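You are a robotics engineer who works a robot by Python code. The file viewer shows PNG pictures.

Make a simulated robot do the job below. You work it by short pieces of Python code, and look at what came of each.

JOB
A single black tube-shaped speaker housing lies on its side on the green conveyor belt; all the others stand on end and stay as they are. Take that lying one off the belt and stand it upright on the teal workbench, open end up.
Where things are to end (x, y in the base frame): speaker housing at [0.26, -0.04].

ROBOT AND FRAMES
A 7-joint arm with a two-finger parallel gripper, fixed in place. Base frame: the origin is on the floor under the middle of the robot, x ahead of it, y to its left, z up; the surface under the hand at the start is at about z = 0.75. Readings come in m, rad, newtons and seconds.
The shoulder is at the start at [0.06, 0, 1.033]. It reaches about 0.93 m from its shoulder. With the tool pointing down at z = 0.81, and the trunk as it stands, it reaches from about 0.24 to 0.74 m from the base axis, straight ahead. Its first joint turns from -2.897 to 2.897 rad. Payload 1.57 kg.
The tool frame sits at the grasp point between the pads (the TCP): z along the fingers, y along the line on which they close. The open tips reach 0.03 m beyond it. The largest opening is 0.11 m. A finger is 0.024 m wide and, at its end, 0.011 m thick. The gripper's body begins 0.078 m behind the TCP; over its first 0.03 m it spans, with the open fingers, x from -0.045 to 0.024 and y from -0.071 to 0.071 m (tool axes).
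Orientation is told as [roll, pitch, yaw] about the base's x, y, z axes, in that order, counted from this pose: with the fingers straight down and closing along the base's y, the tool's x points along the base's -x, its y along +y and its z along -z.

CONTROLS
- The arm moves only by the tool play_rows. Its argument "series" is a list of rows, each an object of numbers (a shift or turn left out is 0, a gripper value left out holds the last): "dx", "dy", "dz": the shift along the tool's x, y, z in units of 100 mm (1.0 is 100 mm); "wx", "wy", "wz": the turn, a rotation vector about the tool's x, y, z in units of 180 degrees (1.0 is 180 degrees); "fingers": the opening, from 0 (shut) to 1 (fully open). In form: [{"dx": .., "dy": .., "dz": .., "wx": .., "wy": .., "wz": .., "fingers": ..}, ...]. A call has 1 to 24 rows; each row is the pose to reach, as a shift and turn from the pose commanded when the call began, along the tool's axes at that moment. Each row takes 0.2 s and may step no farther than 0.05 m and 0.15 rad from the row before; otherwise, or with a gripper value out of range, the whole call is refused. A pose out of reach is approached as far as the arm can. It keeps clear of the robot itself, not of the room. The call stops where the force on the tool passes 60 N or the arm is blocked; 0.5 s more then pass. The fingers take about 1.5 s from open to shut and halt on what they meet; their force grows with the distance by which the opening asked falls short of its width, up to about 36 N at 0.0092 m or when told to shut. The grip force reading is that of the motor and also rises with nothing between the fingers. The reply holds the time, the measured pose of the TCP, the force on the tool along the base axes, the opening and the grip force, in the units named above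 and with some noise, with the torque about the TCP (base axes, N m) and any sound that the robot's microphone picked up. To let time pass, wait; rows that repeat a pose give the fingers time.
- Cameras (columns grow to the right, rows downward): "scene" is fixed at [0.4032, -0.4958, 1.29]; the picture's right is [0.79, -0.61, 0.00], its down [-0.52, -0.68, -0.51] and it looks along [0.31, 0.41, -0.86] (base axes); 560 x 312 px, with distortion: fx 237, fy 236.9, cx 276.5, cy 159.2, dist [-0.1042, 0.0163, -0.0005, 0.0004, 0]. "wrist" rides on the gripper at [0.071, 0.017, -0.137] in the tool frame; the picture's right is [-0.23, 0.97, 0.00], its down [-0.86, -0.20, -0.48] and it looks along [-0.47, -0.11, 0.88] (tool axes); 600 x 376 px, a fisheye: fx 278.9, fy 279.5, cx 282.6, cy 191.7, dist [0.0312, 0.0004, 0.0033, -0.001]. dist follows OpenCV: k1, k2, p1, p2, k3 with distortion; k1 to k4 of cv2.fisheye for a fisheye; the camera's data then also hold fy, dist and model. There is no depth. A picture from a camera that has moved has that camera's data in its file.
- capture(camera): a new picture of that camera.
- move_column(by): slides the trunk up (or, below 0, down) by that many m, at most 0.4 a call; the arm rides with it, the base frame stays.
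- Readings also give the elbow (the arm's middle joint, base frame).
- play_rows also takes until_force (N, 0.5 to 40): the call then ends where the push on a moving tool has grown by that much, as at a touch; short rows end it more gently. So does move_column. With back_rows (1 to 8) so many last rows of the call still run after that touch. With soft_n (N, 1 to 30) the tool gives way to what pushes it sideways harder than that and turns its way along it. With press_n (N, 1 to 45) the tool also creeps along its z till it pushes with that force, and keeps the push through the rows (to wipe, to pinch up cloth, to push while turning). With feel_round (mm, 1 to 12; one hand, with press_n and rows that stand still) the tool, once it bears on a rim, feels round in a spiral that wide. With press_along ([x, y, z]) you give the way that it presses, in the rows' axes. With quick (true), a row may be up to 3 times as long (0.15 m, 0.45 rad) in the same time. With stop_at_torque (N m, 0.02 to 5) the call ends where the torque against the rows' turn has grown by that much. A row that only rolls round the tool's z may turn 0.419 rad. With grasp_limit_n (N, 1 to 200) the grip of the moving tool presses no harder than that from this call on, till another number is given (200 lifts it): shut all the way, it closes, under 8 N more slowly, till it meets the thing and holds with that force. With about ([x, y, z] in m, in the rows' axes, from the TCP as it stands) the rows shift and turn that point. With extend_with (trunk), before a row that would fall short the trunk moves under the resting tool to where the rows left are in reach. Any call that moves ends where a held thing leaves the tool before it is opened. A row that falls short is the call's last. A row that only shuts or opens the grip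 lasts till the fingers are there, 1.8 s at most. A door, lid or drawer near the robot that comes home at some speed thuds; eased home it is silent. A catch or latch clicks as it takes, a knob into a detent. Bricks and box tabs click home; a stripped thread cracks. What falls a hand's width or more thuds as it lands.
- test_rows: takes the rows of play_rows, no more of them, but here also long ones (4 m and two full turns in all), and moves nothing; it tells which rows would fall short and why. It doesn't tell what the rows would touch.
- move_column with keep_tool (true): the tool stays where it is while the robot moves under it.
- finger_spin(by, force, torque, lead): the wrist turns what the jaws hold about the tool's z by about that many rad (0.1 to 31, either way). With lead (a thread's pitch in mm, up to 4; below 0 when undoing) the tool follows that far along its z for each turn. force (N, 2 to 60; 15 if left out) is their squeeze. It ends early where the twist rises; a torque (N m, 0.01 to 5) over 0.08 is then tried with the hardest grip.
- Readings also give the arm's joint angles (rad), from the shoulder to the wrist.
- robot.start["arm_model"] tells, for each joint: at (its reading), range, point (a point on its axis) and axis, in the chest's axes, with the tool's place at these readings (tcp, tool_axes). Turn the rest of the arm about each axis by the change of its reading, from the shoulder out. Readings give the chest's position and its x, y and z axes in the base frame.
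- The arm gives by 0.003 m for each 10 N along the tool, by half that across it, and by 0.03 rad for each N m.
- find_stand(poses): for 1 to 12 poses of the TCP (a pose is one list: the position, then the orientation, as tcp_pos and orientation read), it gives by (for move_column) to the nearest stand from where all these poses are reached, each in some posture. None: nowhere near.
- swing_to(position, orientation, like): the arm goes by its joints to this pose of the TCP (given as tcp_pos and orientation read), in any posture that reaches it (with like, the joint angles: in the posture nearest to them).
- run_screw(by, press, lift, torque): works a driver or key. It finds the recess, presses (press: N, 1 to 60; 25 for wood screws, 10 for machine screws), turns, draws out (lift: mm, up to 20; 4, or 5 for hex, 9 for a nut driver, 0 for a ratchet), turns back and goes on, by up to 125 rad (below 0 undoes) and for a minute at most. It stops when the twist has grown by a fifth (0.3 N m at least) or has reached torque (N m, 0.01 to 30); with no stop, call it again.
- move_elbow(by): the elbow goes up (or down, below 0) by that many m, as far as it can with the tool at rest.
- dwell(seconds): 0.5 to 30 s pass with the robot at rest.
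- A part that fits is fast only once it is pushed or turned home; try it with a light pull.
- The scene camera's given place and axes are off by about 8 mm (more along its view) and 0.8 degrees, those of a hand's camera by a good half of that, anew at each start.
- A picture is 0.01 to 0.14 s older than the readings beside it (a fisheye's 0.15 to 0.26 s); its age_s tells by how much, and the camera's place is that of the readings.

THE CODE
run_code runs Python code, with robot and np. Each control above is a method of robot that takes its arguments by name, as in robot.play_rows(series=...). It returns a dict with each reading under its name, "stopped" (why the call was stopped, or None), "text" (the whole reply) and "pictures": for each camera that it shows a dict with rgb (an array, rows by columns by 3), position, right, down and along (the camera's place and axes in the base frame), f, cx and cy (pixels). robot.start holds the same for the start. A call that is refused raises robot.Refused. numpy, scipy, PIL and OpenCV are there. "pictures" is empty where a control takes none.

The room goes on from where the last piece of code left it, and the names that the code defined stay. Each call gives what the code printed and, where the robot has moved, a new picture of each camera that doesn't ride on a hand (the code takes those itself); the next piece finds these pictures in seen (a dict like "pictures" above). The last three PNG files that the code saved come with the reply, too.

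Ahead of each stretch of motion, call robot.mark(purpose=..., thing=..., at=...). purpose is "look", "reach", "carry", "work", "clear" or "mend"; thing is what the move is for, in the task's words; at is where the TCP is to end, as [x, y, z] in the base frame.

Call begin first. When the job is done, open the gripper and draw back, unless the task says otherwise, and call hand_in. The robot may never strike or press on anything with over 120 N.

Request:
begin()

```text
The code runs in /workdir/runs/start0.
time: 0.0
tcp_pos: [0.5415, -0.0168, 0.9494]
orientation: [-0.001, 0.0, -0.001]
contact_force: [-0.1, 0.1, 0.8]
moment: [0.02, 0.0, -0.01]
grip_width: 0.1097
gripper_force: 0.0
joint angles: [0.035, 0.091, 0.459, 1.421, 0.0, 1.171, -0.035]
elbow: [0.1823, -0.0044, 1.3029]
trunk travel left (down, up): [-0.44, 0.15]
chest position: [0.0004, -0.0006, 1.0317]
chest axes: [[1.0, 0.0002, 0.0], [-0.0002, 1.0, 0.0], [0.0, 0.0, 1.0]]
at 0 s; pictures: scene
```

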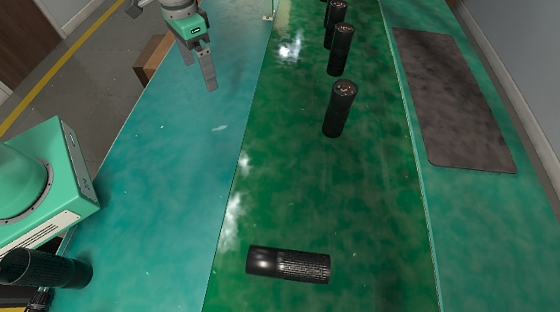

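```python
import numpy as np, cv2
from PIL import Image
print(robot.start.keys())
for k,v in robot.start.items():
    if k!='pictures': print(k, v)
sc=robot.start['pictures']['scene']
print({k:v for k,v in sc.items() if k!='rgb'})
Image.fromarray(sc['rgb']).resize((1680,936),Image.LANCZOS).save('scene0.png')
r=robot.capture(camera='wrist')
w=r['pictures']['wrist']
print({k:v for k,v in w.items() if k!='rgb'})
Image.fromarray(w['rgb']).resize((1500,940),Image.LANCZOS).save('wrist0.png')
```

```text
dict_keys(['stopped', 'text', 'time', 'tcp_pos', 'orientation', 'contact_force', 'moment', 'grip_width', 'gripper_force', 'joint angles', 'elbow', 'trunk travel left (down, up)', 'chest position', 'chest axes', 'pictures', 'arm_model'])
stopped None
text time: 0.0
tcp_pos: [0.5415, -0.0168, 0.9494]
orientation: [-0.001, 0.0, -0.001]
contact_force: [-0.1, 0.1, 0.8]
moment: [0.02, 0.0, -0.01]
grip_width: 0.1097
gripper_force: 0.0
joint angles: [0.035, 0.091, 0.459, 1.421, 0.0, 1.171, -0.035]
elbow: [0.1823, -0.0044, 1.3029]
trunk travel left (down, up): [-0.44, 0.15]
chest position: [0.0004, -0.0006, 1.0317]
chest axes: [[1.0, 0.0002, 0.0], [-0.0002, 1.0, 0.0], [0.0, 0.0, 1.0]]
time 0.0
tcp_pos [0.5415, -0.0168, 0.9494]
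orientation [-0.001, 0.0, -0.001]
contact_force [-0.1, 0.1, 0.8]
moment [0.02, 0.0, -0.01]
grip_width 0.1097
gripper_force 0.0
joint angles [0.035, 0.091, 0.459, 1.421, 0.0, 1.171, -0.035]
elbow [0.1823, -0.0044, 1.3029]
trunk travel left (down, up) [-0.44, 0.15]
chest position [0.0004, -0.0006, 1.0317]
chest axes [[1.0, 0.0002, 0.0], [-0.0002, 1.0, 0.0], [0.0, 0.0, 1.0]]
arm_model {'at': [0.03421, 0.09023, 0.45937, 1.42035, -0.00017, 1.17181, -0.03438], 'range': [[-2.86234, 2.86234], [-1.46608, 2.05949], [-0.45379, 1.65806], [0.03491, 2.56563], [-1.46608, 1.46608], [-2.00713, 2.00713], [-3.00197, 3.00197]], 'point': [[0.06, 0.0, -0.164], [0.06, 0.0, 0.0001], [0.0741, -0.0005, 0.1558], [0.1873, -0.0044, 0.2699], [0.4715, -0.0142, 0.1902], [0.5426, -0.0166, 0.1602], [0.5426, -0.0166, 0.0902]], 'axis': [[0.0, 0.0, -1.0], [0.0342, 0.9994, 0.0], [0.0342, 0.9994, 0.0], [0.0342, 0.9994, 0.0], [-0.3883, 0.0133, -0.9214], [0.0342, 0.9994, 0.0001], [0.0, 0.0001, -1.0]], 'slides': [False, False, False, False, False, False, False], 'tcp': [0.5426, -0.0166, -0.0828], 'tool_axes': [[-1.0, -0.0002, 0.0], [-0.0002, 1.0, 0.0001], [0.0, 0.0001, -1.0]]}
{'position': array([ 0.4032, -0.4958,  1.29  ]), 'right': array([ 0.7927, -0.6096,  0.    ]), 'down': array([-0.5227, -0.6796, -0.5147]), 'along': array([ 0.3138,  0.408 , -0.8574]), 'f': 237.0, 'cx': 276.5, 'cy': 159.2, 'fy': 236.9, 'dist': array([-0.1042,  0.0163, -0.0005,  0.0004,  0.    ]), 'model': 'radial', 'age_s': 0.114}
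{'position': array([ 0.4703, -0.002 ,  1.0869]), 'right': array([ 2.276e-01,  9.737e-01, -2.000e-04]), 'down': array([ 0.8546, -0.1997,  0.4792]), 'along': array([ 0.4667, -0.1093, -0.8776]), 'f': 278.9, 'cx': 282.6, 'cy': 191.7, 'fy': 279.5, 'dist': array([ 0.0312,  0.0004,  0.0033, -0.001 ]), 'model': 'fisheye', 'age_s': 0.21}
at 0 s; pictures: scene0.png, wrist0.png
```

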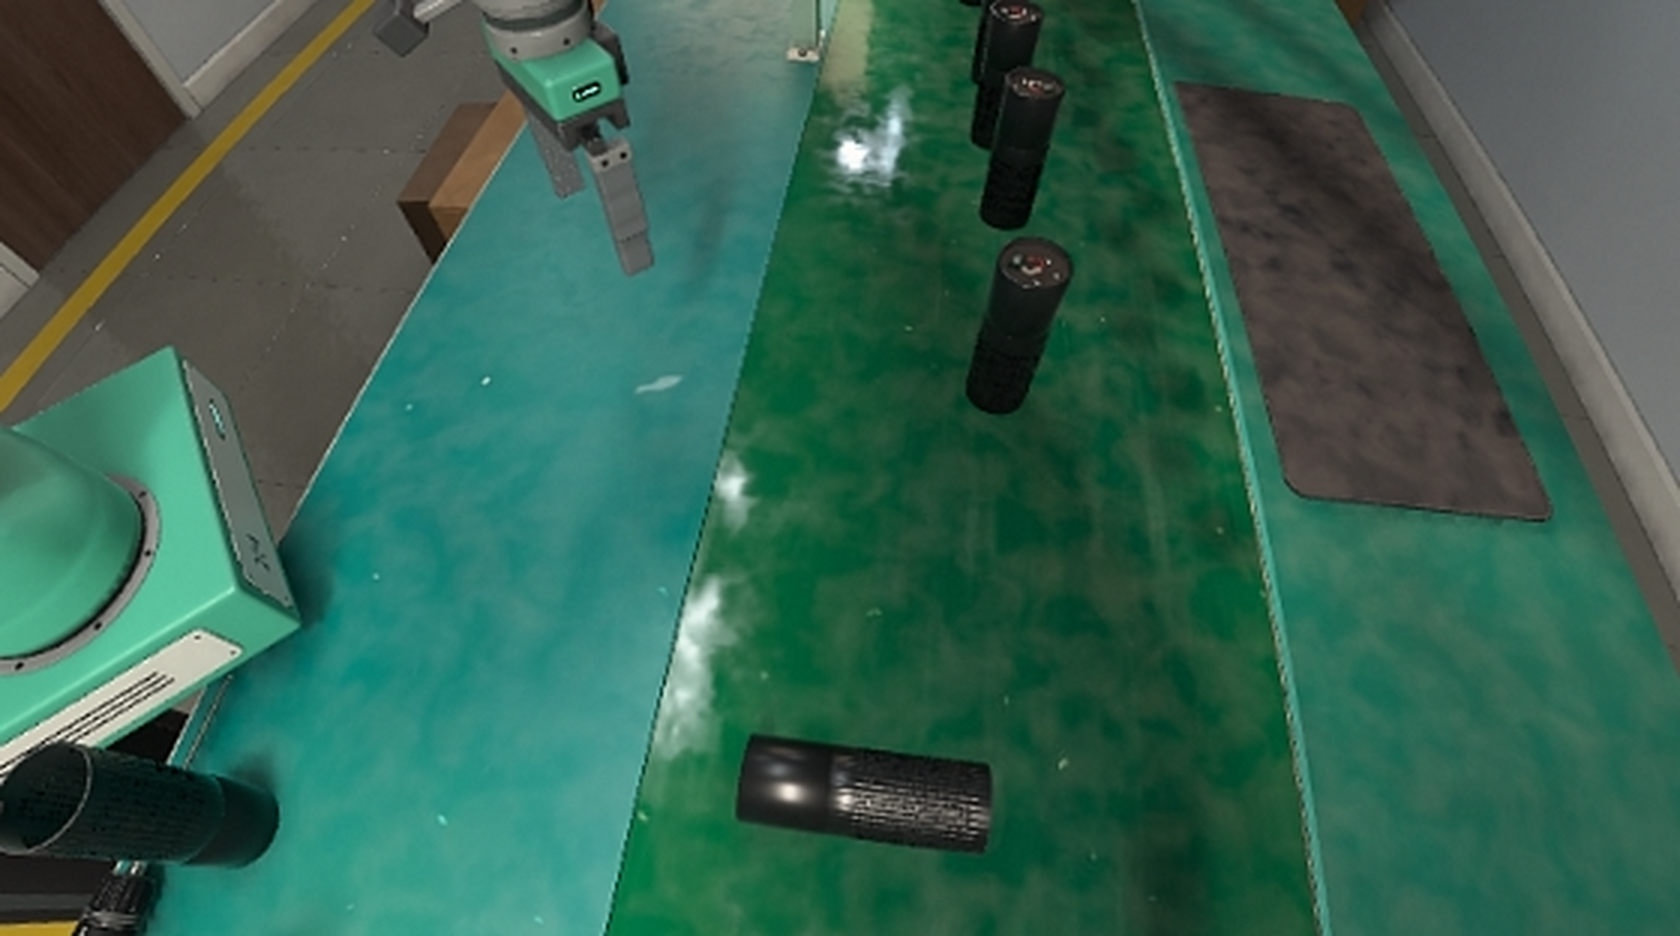

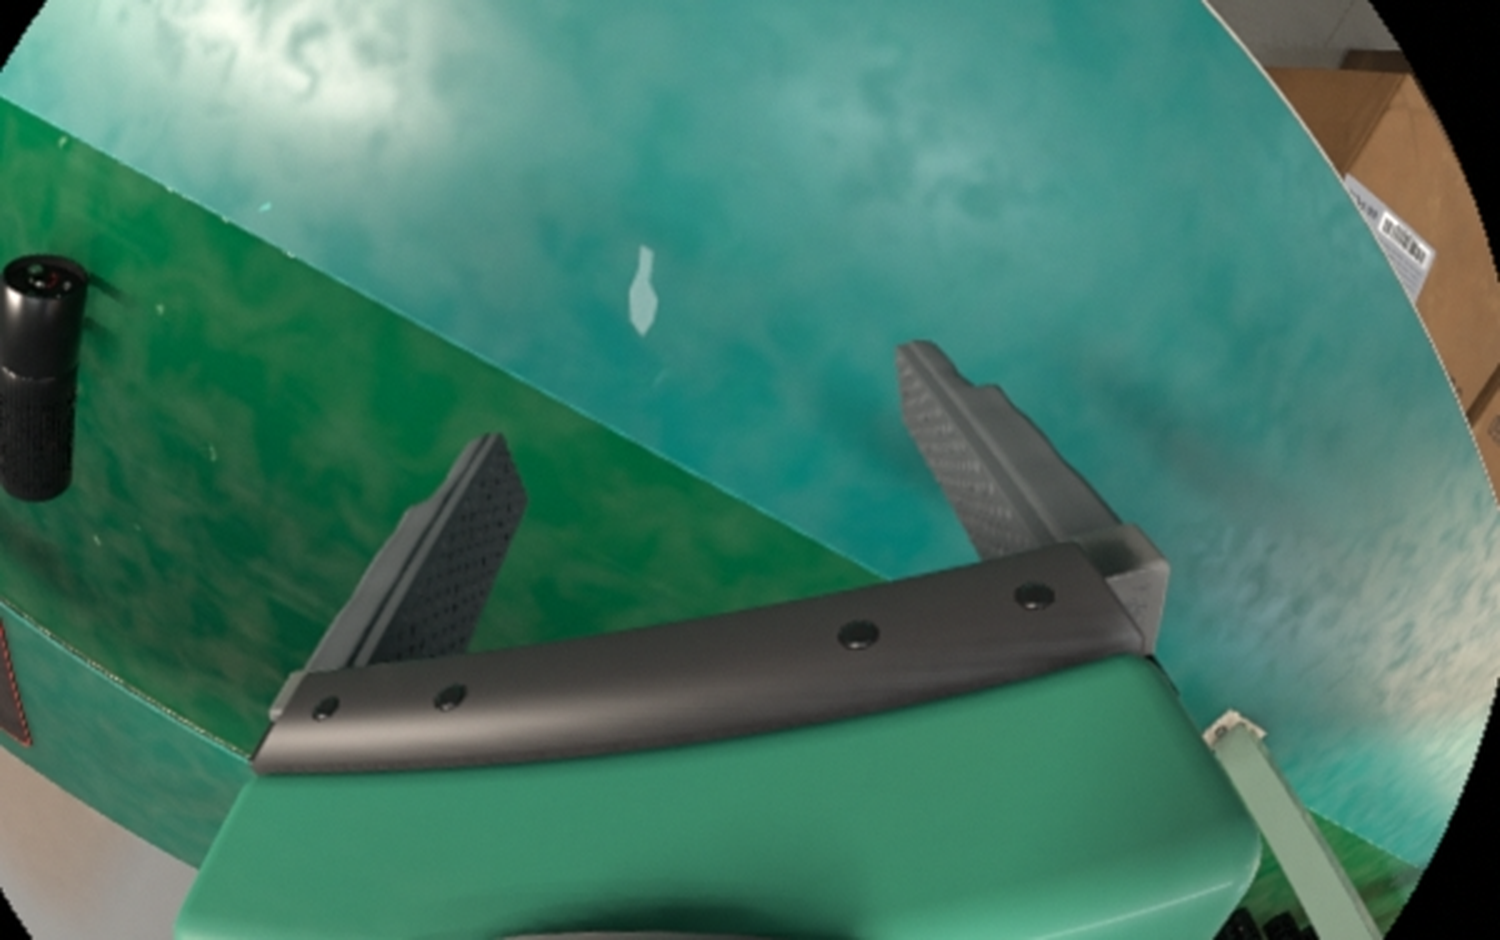

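```python
def ray(p,u,v):
    K=np.array([[p['f'],0,p['cx']],[0,p['fy'],p['cy']],[0,0,1.]])
    pt=np.array([[[u,v]]],float)
    if p['model']=='fisheye':
        x,y=(u-p['cx'])/p['f'],(v-p['cy'])/p['fy']
        td=np.hypot(x,y); k=p['dist']; t=td
        for _ in range(30):
            t=t-(t*(1+k[0]*t**2+k[1]*t**4+k[2]*t**6+k[3]*t**8)-td)/(1+3*k[0]*t**2+5*k[1]*t**4+7*k[2]*t**6+9*k[3]*t**8)
        d=np.array([np.sin(t)*x/max(td,1e-9),np.sin(t)*y/max(td,1e-9),np.cos(t)])
    else:
        x,y=cv2.undistortPointsIter(pt,K,np.array(p['dist']),None,None,(3,100,1e-9))[0,0]
        d=np.array([x,y,1.])
    D=d[0]*p['right']+d[1]*p['down']+d[2]*p['along']
    return np.array(p['position']),D/np.linalg.norm(D)
def onz(p,u,v,z):
    o,d=ray(p,u,v); return o+d*(z-o[2])/d[2]
def proj(p,P):
    P=np.atleast_2d(P)-p['position']
    c=np.stack([P@p['right'],P@p['down'],P@p['along']],1)
    k=p['dist']
    if p['model']=='fisheye':
        r=np.hypot(c[:,0],c[:,1]); t=np.arctan2(r,c[:,2])
        td=t*(1+k[0]*t**2+k[1]*t**4+k[2]*t**6+k[3]*t**8)
        x=td*c[:,0]/r;y=td*c[:,1]/r
    else:
        x=c[:,0]/c[:,2];y=c[:,1]/c[:,2];r2=x*x+y*y
        g=1+k[0]*r2+k[1]*r2**2+k[4]*r2**3
        x,y=x*g+2*k[2]*x*y+k[3]*(r2+2*x*x), y*g+k[2]*(r2+2*y*y)+2*k[3]*x*y
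    return np.stack([p['cx']+p['f']*x,p['cy']+p['fy']*y],1)
def crop(p,box,s,name,gam=1.0):
    a=p['rgb'][box[1]:box[3],box[0]:box[2]].astype(float)/255
    a=(a**gam*255).astype(np.uint8)
    Image.fromarray(a).resize((a.shape[1]*s,a.shape[0]*s),Image.BICUBIC).save(name)
for nm,(u,v) in dict(l=(744,778),r=(990,808),l1=(752,736),l2=(738,820),r1=(990,765),r2=(985,852)).items():
    print(nm,onz(sc,u/3-.33,v/3-.33,0.775))
print('standing base',onz(sc,997/3,385/3,0.75),'top',onz(sc,1035/3,262/3,.9))
print('bench one',onz(sc,240/3,822/3,0.75),onz(sc,40/3,800/3,0.9))
print('belt edge',onz(sc,605/3,930/3,.75),onz(sc,818/3,70/3,.75))
print('bench edge',onz(sc,290/3,520/3,.75),onz(sc,500/3,165/3,.75))
print('wrist',onz(w,45/2.5,278/2.5,.775),onz(w,35/2.5,490/2.5,.775))
print('goal px',proj(sc,[0.26,-0.04,0.75]))
print('spot',onz(sc,660/3,383/3,.75),onz(w,643/2.5,295/2.5,.75))
crop(sc,(230,225,350,305),12,'a.png',0.6)
crop(w,(0,80,80,220),8,'b.png',0.6)
crop(sc,(0,200,130,312),10,'c.png',0.6)
```

```text
l [ 0.39858219 -0.40447238  0.775     ]
r [ 0.5186802  -0.52238161  0.775     ]
l1 [ 0.41919976 -0.38445789  0.775     ]
l2 [ 0.37989156 -0.42444246  0.775     ]
r1 [ 0.53805478 -0.50165849  0.775     ]
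r2 [ 0.49716381 -0.5406637   0.775     ]
standing base [ 0.79320761 -0.25479174  0.75      ] top [ 0.79876331 -0.25095575  0.9       ]
bench one [ 0.07136022 -0.20864924  0.75      ] [ 0.06105035 -0.20669281  0.9       ]
belt edge [ 0.26719267 -0.42676508  0.75      ] [1.00075366 0.30823985 0.75      ]
bench edge [0.1840391  0.02459266 0.75      ] [0.55093922 0.38744228 0.75      ]
wrist [ 0.41201015 -0.39635976  0.775     ] [ 0.53374677 -0.51828158  0.775     ]
goal px [[129.41687055 175.31748392]]
spot [ 0.53567755 -0.05355728  0.75      ] [ 0.54212373 -0.05090917  0.75      ]
at 0 s; pictures: a.png, b.png, c.png
```

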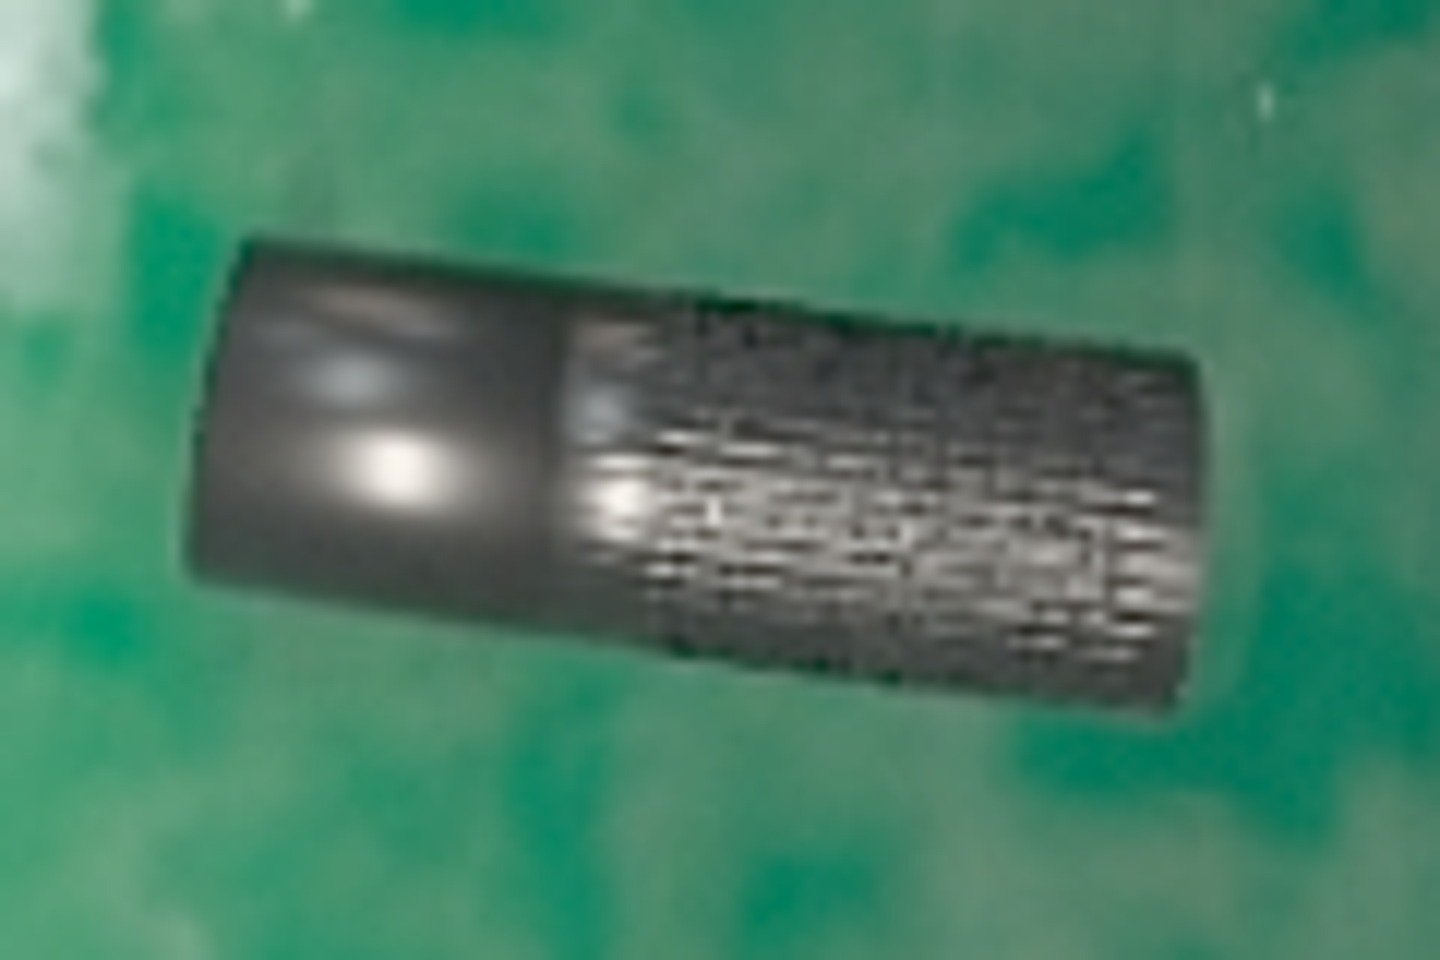

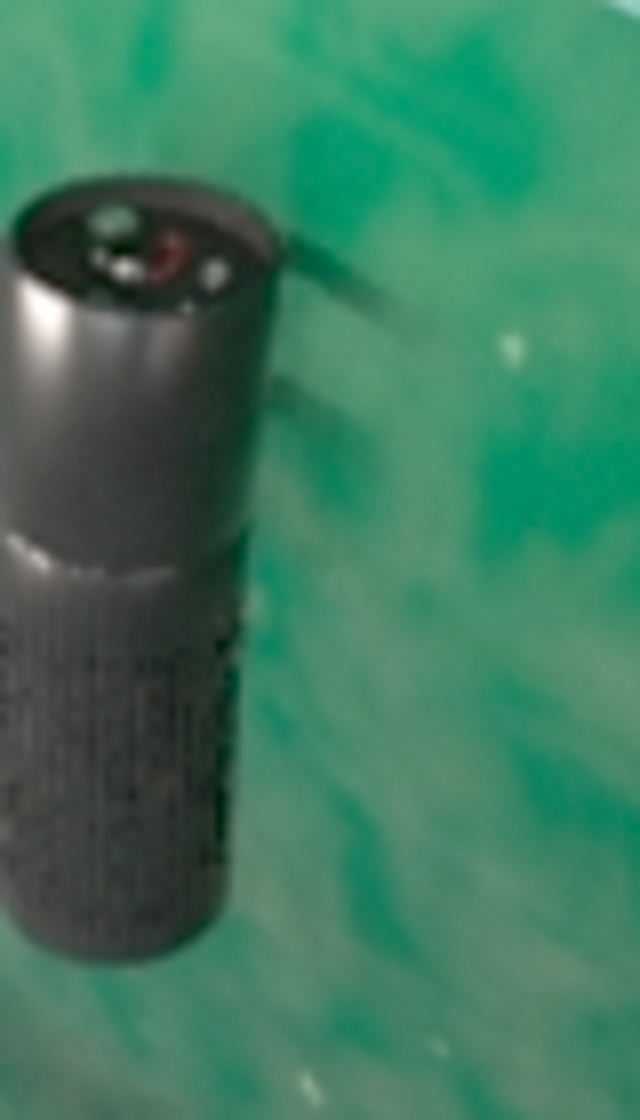

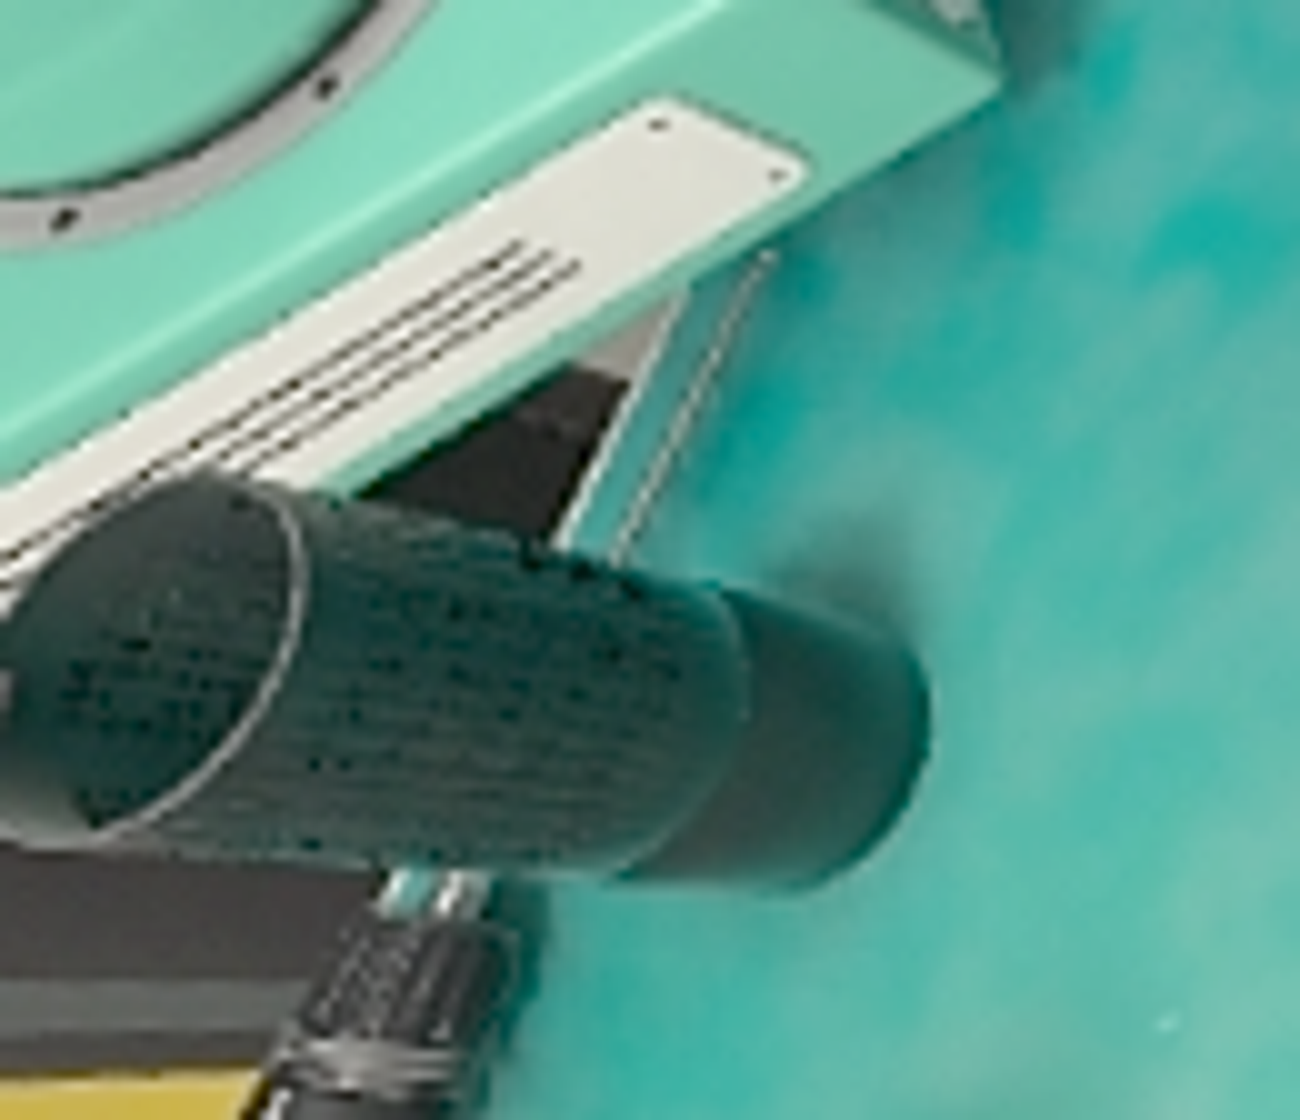

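```python
from scipy.spatial.transform import Rotation as Rot, Slerp
from scipy.optimize import least_squares
am=robot.start['arm_model']
q0=np.array(am['at']); rng=np.array(am['range']); PT=np.array(am['point']); AX=np.array(am['axis']); AX/=np.linalg.norm(AX,axis=1)[:,None]
T0=np.array(am['tcp']); R0=Rot.from_matrix(np.array(am['tool_axes']).T).as_matrix()
CH=np.array(robot.start['chest position'])
def fk(q,dz=0,full=False):
    R=np.eye(3);t=np.zeros(3);pts=[]
    for i in range(7):
        pts.append(R@PT[i]+t)
        Ri=Rot.from_rotvec(AX[i]*(q[i]-q0[i])).as_matrix()
        t=t+R@(PT[i]-Ri@PT[i]); R=R@Ri
    off=CH+[0,0,dz]
    if full: return R@T0+t+off,R@R0,np.array(pts)+off
    return R@T0+t+off,R@R0
def ik(p,R,qi,dz=0,m=0.05,wreg=1e-3):
    lo,hi=rng[:,0]+m,rng[:,1]-m
    qi=np.clip(qi,lo+1e-4,hi-1e-4)
    def f(q):
        P,RR=fk(q,dz)
        return np.r_[P-p,0.3*Rot.from_matrix(RR@R.T).as_rotvec(),wreg*(q-qi)]
    s=least_squares(f,qi,bounds=(lo,hi))
    return s.x,np.linalg.norm(s.fun[:6])
RD=np.diag([-1.,1,-1])
def ori2R(o): return Rot.from_euler('xyz',o).as_matrix()@RD
def R2ori(R): return Rot.from_matrix(R@RD.T).as_euler('xyz')
Z=np.array([0,0,1.])
def Rgrasp(a,th):
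    z=-Z*np.cos(th)-a*np.sin(th); x=-a*np.cos(th)+Z*np.sin(th)
    return np.c_[x,np.cross(z,x),z]
def Rplace(hd,th):
    h=np.array([np.cos(hd),np.sin(hd),0])
    z=h*np.cos(th)-Z*np.sin(th); x=-Z*np.cos(th)-h*np.sin(th)
    return np.c_[x,np.cross(z,x),z]
np.set_printoptions(precision=3,suppress=True,linewidth=160)
a=np.array([0.712,-0.702,0]);a/=np.linalg.norm(a)
C0=np.array([0.405,-0.400,0.779])
for s in (0.085,0.1,0.115):
  for th in (0,5,10,15,20):
    q,e=ik(C0+a*s+[0,0,0.006],Rgrasp(a,np.radians(th)),np.array([.85,.6,.3,.8,0,1.4,0]))
    print(s,th,q,round(e,4))
for th in (0,10):
 for dz in (0,0.1):
  for hd in range(120,241,15):
    best=None
    for q7 in (-2.5,2.5):
        q,e=ik(np.array([.26,-.04,.855]),Rplace(np.radians(hd),np.radians(th)),np.array([0,.3,.6,1.6,0,1.8,q7]),dz)
        if best is None or e<best[1]: best=(q,e)
    print(th,dz,hd,best[0],round(best[1],4))
for z in (0.8,0.83,0.868,0.9):
    print(z,onz(sc,57,116,z),onz(sc,78,196,z),onz(sc,100,208,z),onz(sc,53,175,z))
crop(sc,(110,0,240,100),10,'a.png',0.8)
```

```text
0.085 0 [ 0.848  0.758  0.45   0.844  0.     1.09  -0.069] 0.0
0.085 5 [ 0.843  0.88   0.372  0.742  0.017  1.235 -0.081] 0.0
0.085 10 [ 0.837  1.03   0.267  0.631  0.056  1.388 -0.112] 0.0
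0.085 15 [ 0.808  1.354 -0.155  0.658  0.291  1.545 -0.32 ] 0.0002
0.085 20 [ 0.852  1.6   -0.23   0.321 -0.109  1.789  0.037] 0.0053
0.1 0 [ 0.846  0.839  0.403  0.768  0.     1.132 -0.068] 0.0
0.1 5 [ 0.841  0.977  0.309  0.658  0.02   1.284 -0.082] 0.0
0.1 10 [ 0.832  1.164  0.162  0.537  0.08   1.452 -0.133] 0.0
0.1 15 [ 0.854  1.592 -0.221  0.31  -0.127  1.721  0.052] 0.0012
0.1 20 [ 0.85   1.598 -0.231  0.322 -0.097  1.768  0.027] 0.0172
0.115 0 [ 0.844  0.931  0.344  0.687  0.     1.179 -0.066] 0.0
0.115 5 [ 0.839  1.096  0.223  0.565  0.024  1.344 -0.084] 0.0
0.115 10 [ 0.818  1.441 -0.171  0.506  0.203  1.539 -0.242] 0.0003
0.115 15 [ 0.851  1.593 -0.231  0.316 -0.095  1.699  0.024] 0.0129
0.115 20 [ 0.849  1.595 -0.232  0.323 -0.084  1.746  0.016] 0.029
0 0 120 [ 0.906  1.14  -0.232  2.147 -1.416  1.393 -1.71 ] 0.0586
0 0 135 [ 0.407  1.109 -0.231  1.982  0.975  1.957  2.222] 0.0435
0 0 150 [ 0.273  1.087 -0.23   1.951  0.668  1.957  2.517] 0.0138
0 0 165 [ 0.194  1.051 -0.204  1.925  0.201  1.946  2.952] 0.0032
0 0 180 [ 0.16   1.072 -0.223  1.934 -0.432  1.957 -2.739] 0.0028
0 0 195 [ 0.057  1.099 -0.231  1.966 -0.839  1.957 -2.354] 0.0273
0 0 210 [-0.097  1.118 -0.231  1.998 -1.078  1.957 -2.121] 0.0599
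0 0 225 [-0.592  1.139 -0.231  2.171  1.416  1.339  1.709] 0.051
0 0 240 [-0.743  1.141 -0.231  2.224  1.416  1.234  1.715] 0.0321
0 0.1 120 [ 0.884  1.435 -0.231  1.879 -1.416  1.384 -1.713] 0.0383
0 0.1 135 [ 0.386  1.438 -0.23   1.723  1.122  1.957  2.063] 0.0333
0 0.1 150 [0.246 1.231 0.143 1.496 0.814 1.957 2.366] 0.0001
0 0.1 165 [0.197 1.019 0.453 1.343 0.2   1.904 2.952] 0.0
0 0.1 180 [ 0.164  0.955  0.631  1.204 -0.449  1.957 -2.722] 0.0
0 0.1 195 [ 0.084  1.431 -0.228  1.706 -1.007  1.957 -2.177] 0.0143
0 0.1 210 [-0.417  1.43  -0.231  1.861  1.416  1.442  1.715] 0.0447
0 0.1 225 [-0.568  1.441 -0.231  1.898  1.416  1.33   1.714] 0.0311
0 0.1 240 [-0.717  1.459 -0.23   1.937  1.416  1.225  1.725] 0.0132
10 0 120 [ 0.871  1.045 -0.231  2.123 -1.416  1.381 -1.687] 0.028
10 0 135 [ 0.365  1.06  -0.229  1.974  1.254  1.957  1.996] 0.0267
10 0 150 [0.245 0.609 0.53  1.546 0.801 1.957 2.429] 0.0
10 0 165 [0.194 0.538 0.556 1.558 0.212 1.892 2.952] 0.0
10 0 180 [ 0.171  0.483  0.701  1.452 -0.483  1.94  -2.716] 0.0
10 0 195 [ 0.106  1.048 -0.224  1.957 -1.144  1.957 -2.096] 0.0067
10 0 210 [-0.406  1.05  -0.231  2.099  1.416  1.439  1.698] 0.0341
10 0 225 [-0.554  1.041 -0.231  2.149  1.416  1.327  1.679] 0.0208
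10 0 240 [-0.7    1.027 -0.223  2.202  1.416  1.223  1.67 ] 0.0028
10 0.1 120 [ 0.85   1.368 -0.221  1.842 -1.416  1.373 -1.693] 0.0025
10 0.1 135 [ 0.704  1.369 -0.23   1.809 -1.416  1.486 -1.71 ] 0.0134
10 0.1 150 [0.24  0.717 0.981 1.005 0.845 1.948 2.383] 0.0
10 0.1 165 [0.158 0.758 0.756 1.227 0.432 1.817 2.739] 0.0
10 0.1 180 [ 0.198  0.715  0.92   1.075 -0.665  1.89  -2.536] 0.0
10 0.1 195 [ 0.124  1.223  0.119  1.532 -1.376  1.957 -1.851] 0.0004
10 0.1 210 [-0.386  1.369 -0.229  1.826  1.416  1.43   1.7  ] 0.0087
10 0.1 225 [-0.535  1.161  0.178  1.663  1.413  1.321  1.689] 0.0
10 0.1 240 [-0.691  1.006  0.372  1.689  1.275  1.203  1.822] 0.0
0.8 [0.148 0.263 0.8  ] [ 0.146 -0.056  0.8  ] [ 0.185 -0.121  0.8  ] [0.101 0.048 0.8  ]
0.83 [0.164 0.217 0.83 ] [ 0.162 -0.083  0.83 ] [ 0.198 -0.144  0.83 ] [0.12  0.014 0.83 ]
0.868 [0.184 0.158 0.868] [ 0.182 -0.117  0.868] [ 0.215 -0.173  0.868] [ 0.143 -0.028  0.868]
0.9 [0.2   0.109 0.9  ] [ 0.199 -0.146  0.9  ] [ 0.229 -0.197  0.9  ] [ 0.163 -0.063  0.9  ]
at 0 s; pictures: a.png
```

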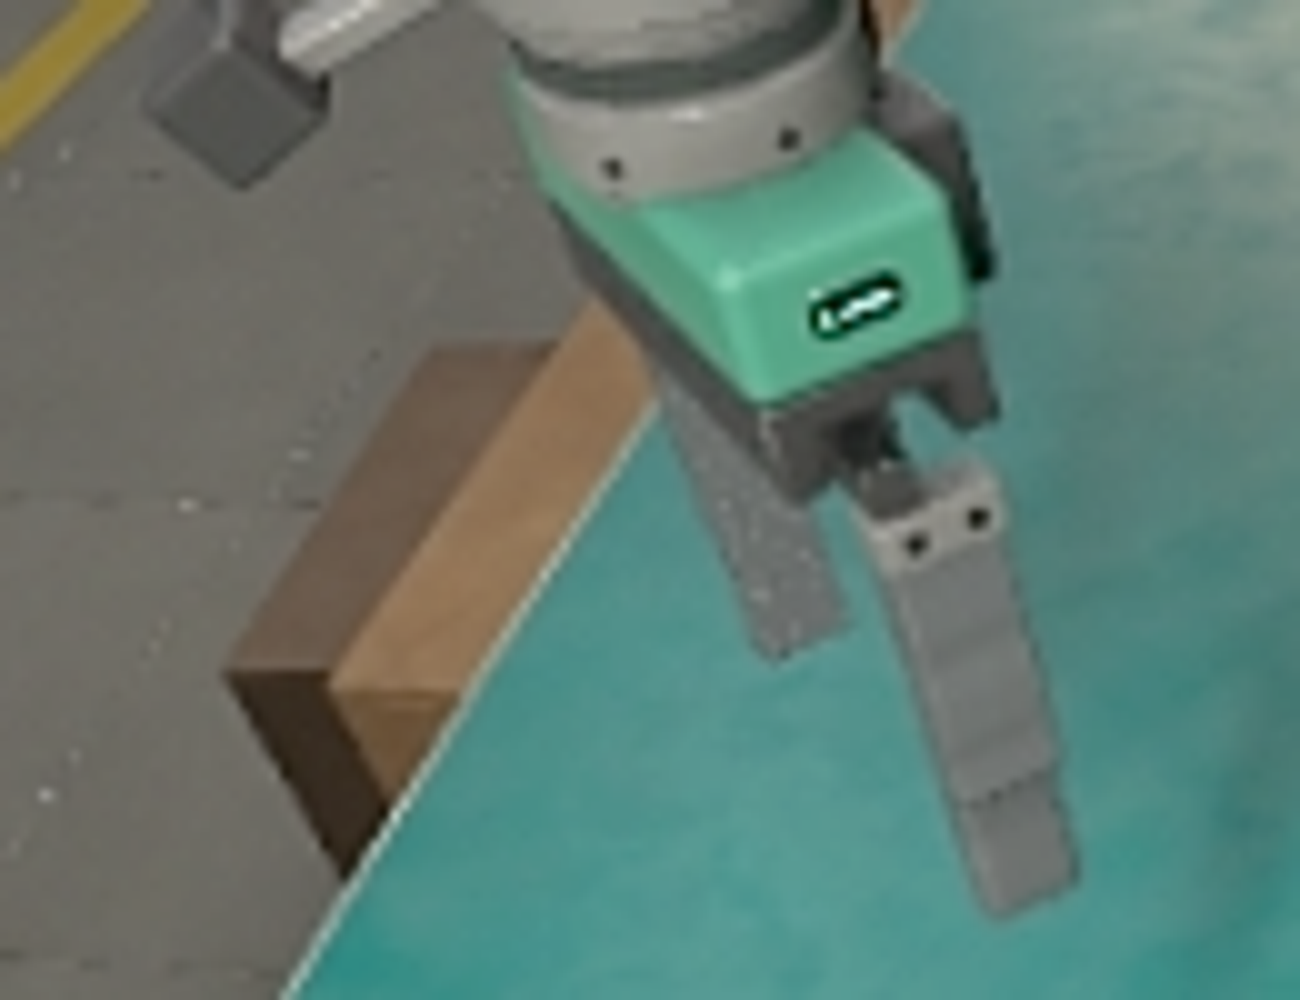

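```python
def rows_from(poses,P0,Rr,fing=None):
    rows=[]
    for i,(P,R) in enumerate(poses):
        d=Rr.T@(P-P0)/0.1; wv=Rot.from_matrix(Rr.T@R).as_rotvec()/np.pi
        row=dict(dx=d[0],dy=d[1],dz=d[2],wx=wv[0],wy=wv[1],wz=wv[2])
        if fing is not None: row['fingers']=float(fing[i] if hasattr(fing,'__len__') else fing)
        rows.append({k:float(v) for k,v in row.items()})
    return rows
def steps(poses,P0,Rr):
    pp=[(P0,Rr)]+list(poses)
    return np.array([[np.linalg.norm(b[0]-a_[0]),Rot.from_matrix(a_[1].T@b[1]).magnitude()] for a_,b in zip(pp[:-1],pp[1:])]).T
def ease(n,r=0.25):
    t=(np.arange(n)+.5)/n; v=np.minimum(1,np.minimum(t,1-t)/r); v=np.sin(v*np.pi/2); s=np.cumsum(v); return s/s[-1]
def slerp(Ra,Rb,s): return Ra@Rot.from_rotvec(s*Rot.from_matrix(Ra.T@Rb).as_rotvec()).as_matrix()
Pc=np.array(robot.start['tcp_pos']); Rc=ori2R(robot.start['orientation'])
TH=np.radians(8)
Rg=Rgrasp(a,TH); G=C0+a*0.102+[0,0,0.006]
Ppre=G+np.array([0,0,0.085])
ss=ease(14)
poses=[(Pc+(Ppre-Pc)*np.array([s,s,s**2.0]),slerp(Rc,Rg,s)) for s in ss]
print(steps(poses,Pc,Rc))
rows1=rows_from(poses,Pc,Rc)
print(robot.test_rows(series=rows1+rows_from([(G,Rg)],Pc,Rc))['text'])
for hd in (150,160,165):
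    Rp=Rplace(np.radians(hd),TH); h=np.array([np.cos(np.radians(hd)),np.sin(np.radians(hd)),0])
    Pp=np.array([.26,-.04,.853])
    print(hd,robot.find_stand(poses=[list(map(float,np.r_[P,R2ori(Rp)])) for P in (Pp,Pp+[0,0,.04],Pp-0.08*h)])['text'])
    for dz in (0.05,0.1,0.14):
        for P in (Pp,Pp+[0,0,.04],Pp-0.08*h):
            print('  ',dz,*ik(P,Rp,np.array([0,.6,.6,1.4,0,1.6,2.6]),dz))
```

```text
[[0.009 0.025 0.036 0.04  0.04  0.04  0.04  0.041 0.041 0.041 0.041 0.038 0.026 0.009]
 [0.015 0.043 0.062 0.069 0.069 0.069 0.069 0.069 0.069 0.069 0.069 0.062 0.043 0.015]]
every row is in reach
150 by: 0.1
   0.05 [0.245 0.69  0.738 1.295 0.806 1.957 2.414] 1.4921756519110597e-05
   0.05 [0.246 0.703 0.466 1.553 0.806 1.957 2.414] 2.5489707265539493e-05
   0.05 [ 0.326  1.231 -0.23   1.628  0.506  1.957  2.7  ] 0.012641084301890149
   0.1 [0.245 0.77  0.923 1.029 0.806 1.957 2.414] 1.191858780517727e-05
   0.1 [0.245 0.698 0.786 1.237 0.806 1.957 2.414] 1.38300125368974e-05
   0.1 [ 0.319  1.388 -0.226  1.493  0.547  1.957  2.659] 0.004807601332054977
   0.14 [0.242 0.91  0.942 0.881 0.833 1.952 2.386] 1.2655836746101521e-05
   0.14 [0.245 0.77  0.923 1.029 0.806 1.957 2.414] 1.1918583331035929e-05
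   0.14 [ 0.317  1.51  -0.218  1.372  0.563  1.957  2.643] 0.002057863960938893
160 by: 0.1
   0.05 [0.197 0.658 0.72  1.331 0.487 1.898 2.699] 6.3287310066171195e-06
   0.05 [0.209 0.568 0.641 1.462 0.405 1.928 2.779] 3.1681302897037335e-06
   0.05 [ 0.254  1.229 -0.229  1.609  0.244  1.957  2.93 ] 0.006651608905814581
   0.1 [0.185 0.784 0.812 1.142 0.562 1.879 2.624] 9.808393452681327e-06
   0.1 [0.194 0.68  0.741 1.294 0.504 1.893 2.681] 7.1019203380689845e-06
   0.1 [0.251 1.248 0.046 1.333 0.259 1.957 2.914] 5.88526011294133e-05
   0.14 [0.18  0.91  0.848 0.993 0.6   1.871 2.586] 1.1679582719605724e-05
   0.14 [0.185 0.784 0.812 1.142 0.562 1.879 2.624] 9.80839348932048e-06
   0.14 [0.251 1.292 0.21  1.124 0.259 1.957 2.914] 2.632620904797713e-05
165 by: None
   0.05 [0.183 0.694 0.61  1.421 0.277 1.858 2.887] 1.601411558184307e-06
   0.05 [0.195 0.612 0.53  1.542 0.21  1.895 2.952] 1.0528164686181975e-05
   0.05 [ 0.204  1.23  -0.228  1.607  0.204  1.957  2.952] 0.010623066305796451
   0.1 [0.167 0.819 0.688 1.254 0.373 1.829 2.793] 5.561049377702989e-06
   0.1 [0.18  0.719 0.622 1.392 0.298 1.85  2.866] 1.6459704964424338e-06
   0.1 [ 0.204  1.372 -0.222  1.487  0.204  1.936  2.952] 0.007249375377152596
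   0.14 [0.16  0.931 0.74  1.102 0.422 1.82  2.745] 9.204054538351591e-06
   0.14 [0.167 0.819 0.688 1.254 0.373 1.829 2.793] 5.561047599268344e-06
   0.14 [ 0.204  1.488 -0.22   1.385  0.205  1.921  2.952] 0.006071323060183188
at 0 s; pictures: scene
```

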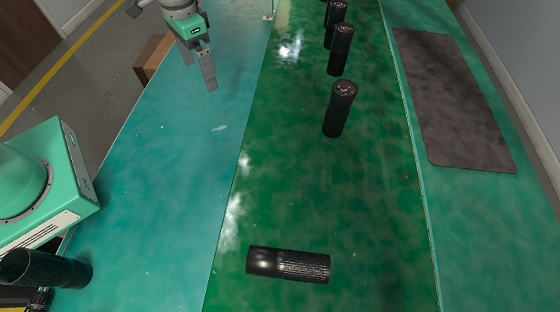

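```python
robot.mark(purpose='reach',thing='lying speaker housing',at=[float(x) for x in G])
r=robot.play_rows(series=rows1)
print(r['text'])
Pc,Rc=poses[-1]
w1=robot.capture(camera='wrist')['pictures']['wrist']
Image.fromarray(w1['rgb']).resize((1500,940),Image.LANCZOS).save('wrist1.png')
print(Pc,R2ori(Rc))
```

```text
time: 3.6
tcp_pos: [0.4785, -0.4724, 0.8708]
orientation: [-0.003, 0.141, -0.782]
contact_force: [-0.1, -0.1, -0.1]
moment: [-0.03, 0.07, 0.0]
grip_width: 0.1097
gripper_force: 0.0
joint angles: [0.817, 1.082, 0.061, 0.597, 0.215, 1.543, -0.25]
elbow: [0.2612, -0.2167, 1.1381]
joints allow a turn about the tool's z of: [3.491, -2.793]
trunk travel left (down, up): [-0.44, 0.15]
chest position: [0.0003, -0.0006, 1.0317]
chest axes: [[1.0, 0.0, 0.0002], [0.0, 1.0, 0.0], [-0.0002, 0.0, 1.0]]
[ 0.478 -0.472  0.87 ] [ 0.     0.14  -0.778]
at 4 s; pictures: scene, wrist1.png
```

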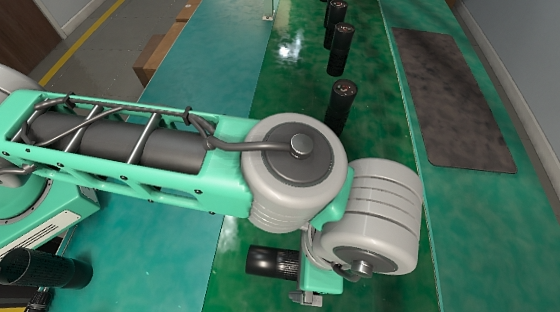

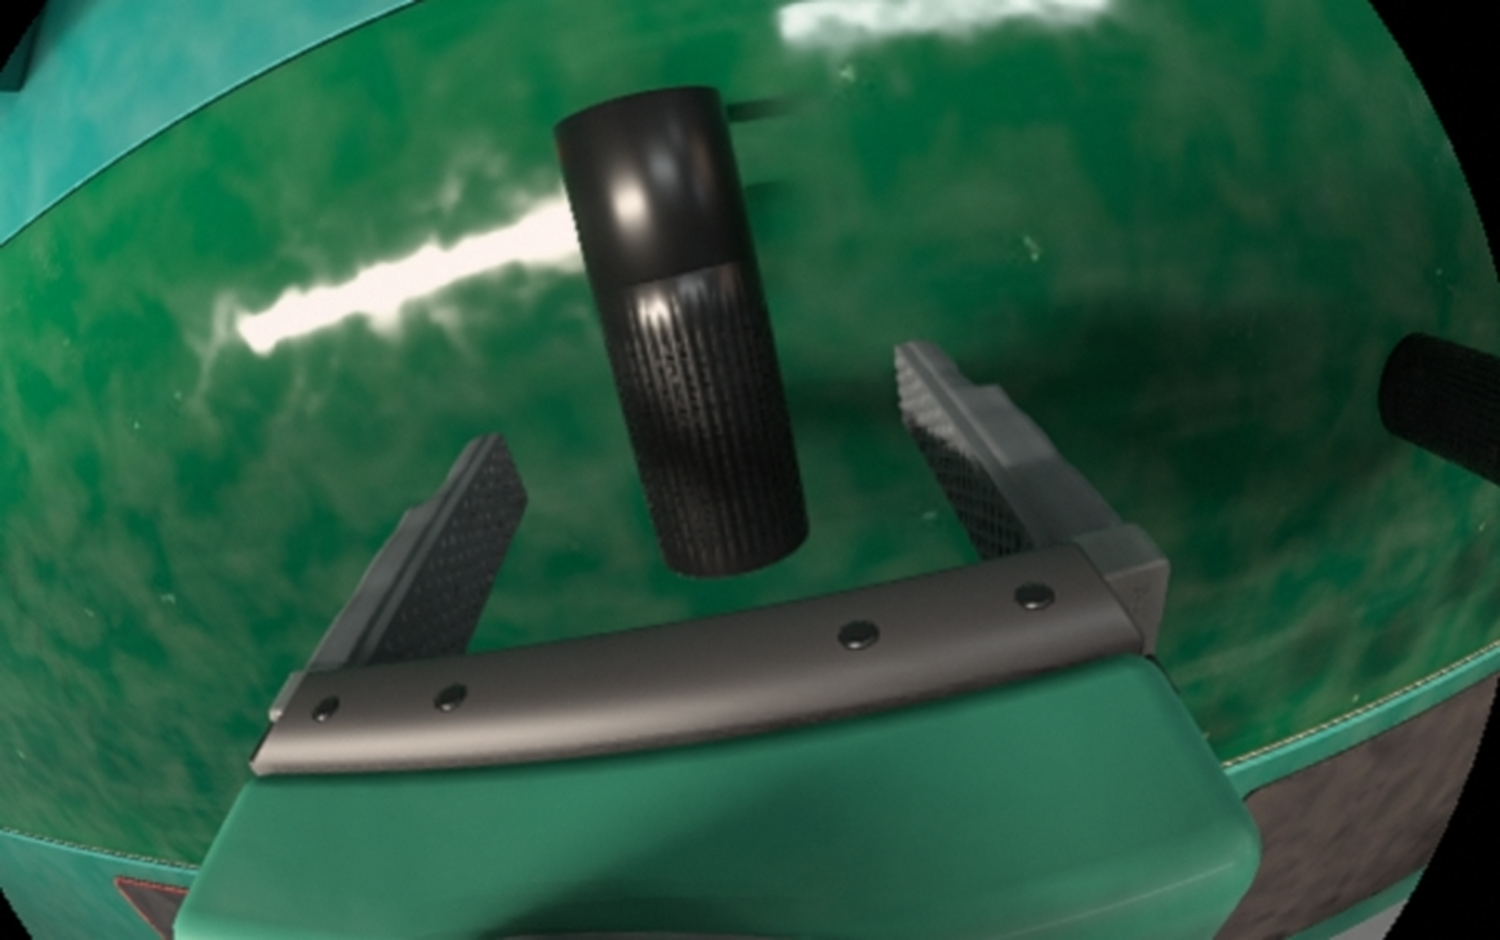

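```python
from scipy import ndimage as ndi
def cylpts(C,ax,rad,L,n=72):
    u=np.cross(ax,Z if abs(ax[2])<.9 else [1,0,0]);u/=np.linalg.norm(u);v=np.cross(ax,u)
    t=np.linspace(0,2*np.pi,n,endpoint=False)
    ring=rad*(np.outer(np.cos(t),u)+np.outer(np.sin(t),v))
    return [C+ax*s+ring for s in np.linspace(0,L,9)]
def outline(p,box,S=4):
    im=cv2.resize(p['rgb'],None,fx=S,fy=S,interpolation=cv2.INTER_CUBIC).astype(float)
    g=im[...,1]-np.maximum(im[...,0],im[...,2]*0.7)
    m=(g<18)
    M=np.zeros_like(m);M[box[1]*S:box[3]*S,box[0]*S:box[2]*S]=1
    m&=M
    m=ndi.binary_opening(m,iterations=3)
    lab,n=ndi.label(m); k=np.argmax(np.bincount(lab.ravel())[1:])+1
    m=ndi.binary_fill_holes(lab==k)
    c=max(cv2.findContours(m.astype(np.uint8),cv2.RETR_EXTERNAL,cv2.CHAIN_APPROX_NONE)[0],key=len)[:,0,:].astype(float)
    return (c[::6]+.5)/S-.5
o_s=outline(sc,(238,238,338,292)); o_0=outline(w,(0,95,45,210)); o_1=outline(w1,(218,28,330,236))
o_0=o_0[o_0[:,0]>2]
o_1=o_1[~((o_1[:,0]<240)&(o_1[:,1]>70)&(o_1[:,1]<112))]
def rays(p,o): return np.array([ray(p,u,v)[1] for u,v in o])
def resid(o,D,C,ax,rad,L):
    # signed least distance of each ray to the solid cylinder
    tc=(C+ax*L/2-o)@D.T
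    t=tc[:,None]+np.linspace(-.13,.13,521)[None]
    X=o+D[:,None,:]*t[...,None]-C
    s=X@ax; rr=np.linalg.norm(X-s[...,None]*ax,axis=2)-rad; e=np.abs(s-L/2)-L/2
    sd=np.minimum(np.maximum(rr,e),0)+np.hypot(np.maximum(rr,0),np.maximum(e,0))
    return sd.min(1)
Ds,D0,D1=rays(sc,o_s),rays(w,o_0),rays(w1,o_1)
def camadj(p,D,x):
    B=np.c_[p['right'],p['down'],p['along']]
    return p['position']+B@x[:3], D@Rot.from_rotvec(B@x[3:]).as_matrix().T
def F(x):
    C=x[:3];ax=np.array([np.cos(x[3]),np.sin(x[3]),0])
    out=[]
    for p,D,xx,sg in ((sc,Ds,x[6:12],.002),(w,D0,x[12:18],.002),(w1,D1,x[12:18],.001)):
        o,DD=camadj(p,D,xx); out.append(resid(o,DD,C,ax,x[4],x[5])/sg/2)
    out+= [x[6:9]/.006,x[9:12]/.009,x[12:15]/.003,x[15:18]/.005]
    return np.concatenate(out)
x0=np.r_[C0,-.778,.029,.17,np.zeros(12)]
s=least_squares(F,x0,loss='soft_l1',x_scale=0.01,diff_step=None)
print(s.x.round(4).tolist(), np.sqrt(np.mean(s.fun**2)))
print('sd',np.sqrt(np.diag(np.linalg.inv(s.jac.T@s.jac)))[:6].round(4).tolist())
xf=s.x
def draw(p,o,name,S,box=None):
    im=cv2.resize(p['rgb'],None,fx=S,fy=S,interpolation=cv2.INTER_CUBIC)
    for u,v in o: cv2.circle(im,(int((u+.5)*S),int((v+.5)*S)),1,(255,0,0),-1)
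    if box: im=im[box[1]*S:box[3]*S,box[0]*S:box[2]*S]
    Image.fromarray(im).save(name)
draw(w1,o_1,'a.png',4,(180,10,380,260));draw(sc,o_s,'b.png',8,(230,225,350,305));draw(w,o_0,'c.png',6,(0,80,80,220))
```

```text
[0.4035, -0.4072, 0.7693, -0.7865, 0.0284, 0.162, 0.0024, 0.0004, -0.0009, -0.0007, 0.0014, -0.0015, 0.0011, -0.0019, -0.0008, 0.0031, -0.0069, 0.0008] 0.21493754005864746
sd [0.0028, 0.0025, 0.0042, 0.0049, 0.0003, 0.0016]
at 4 s; pictures: a.png, b.png, c.png
```

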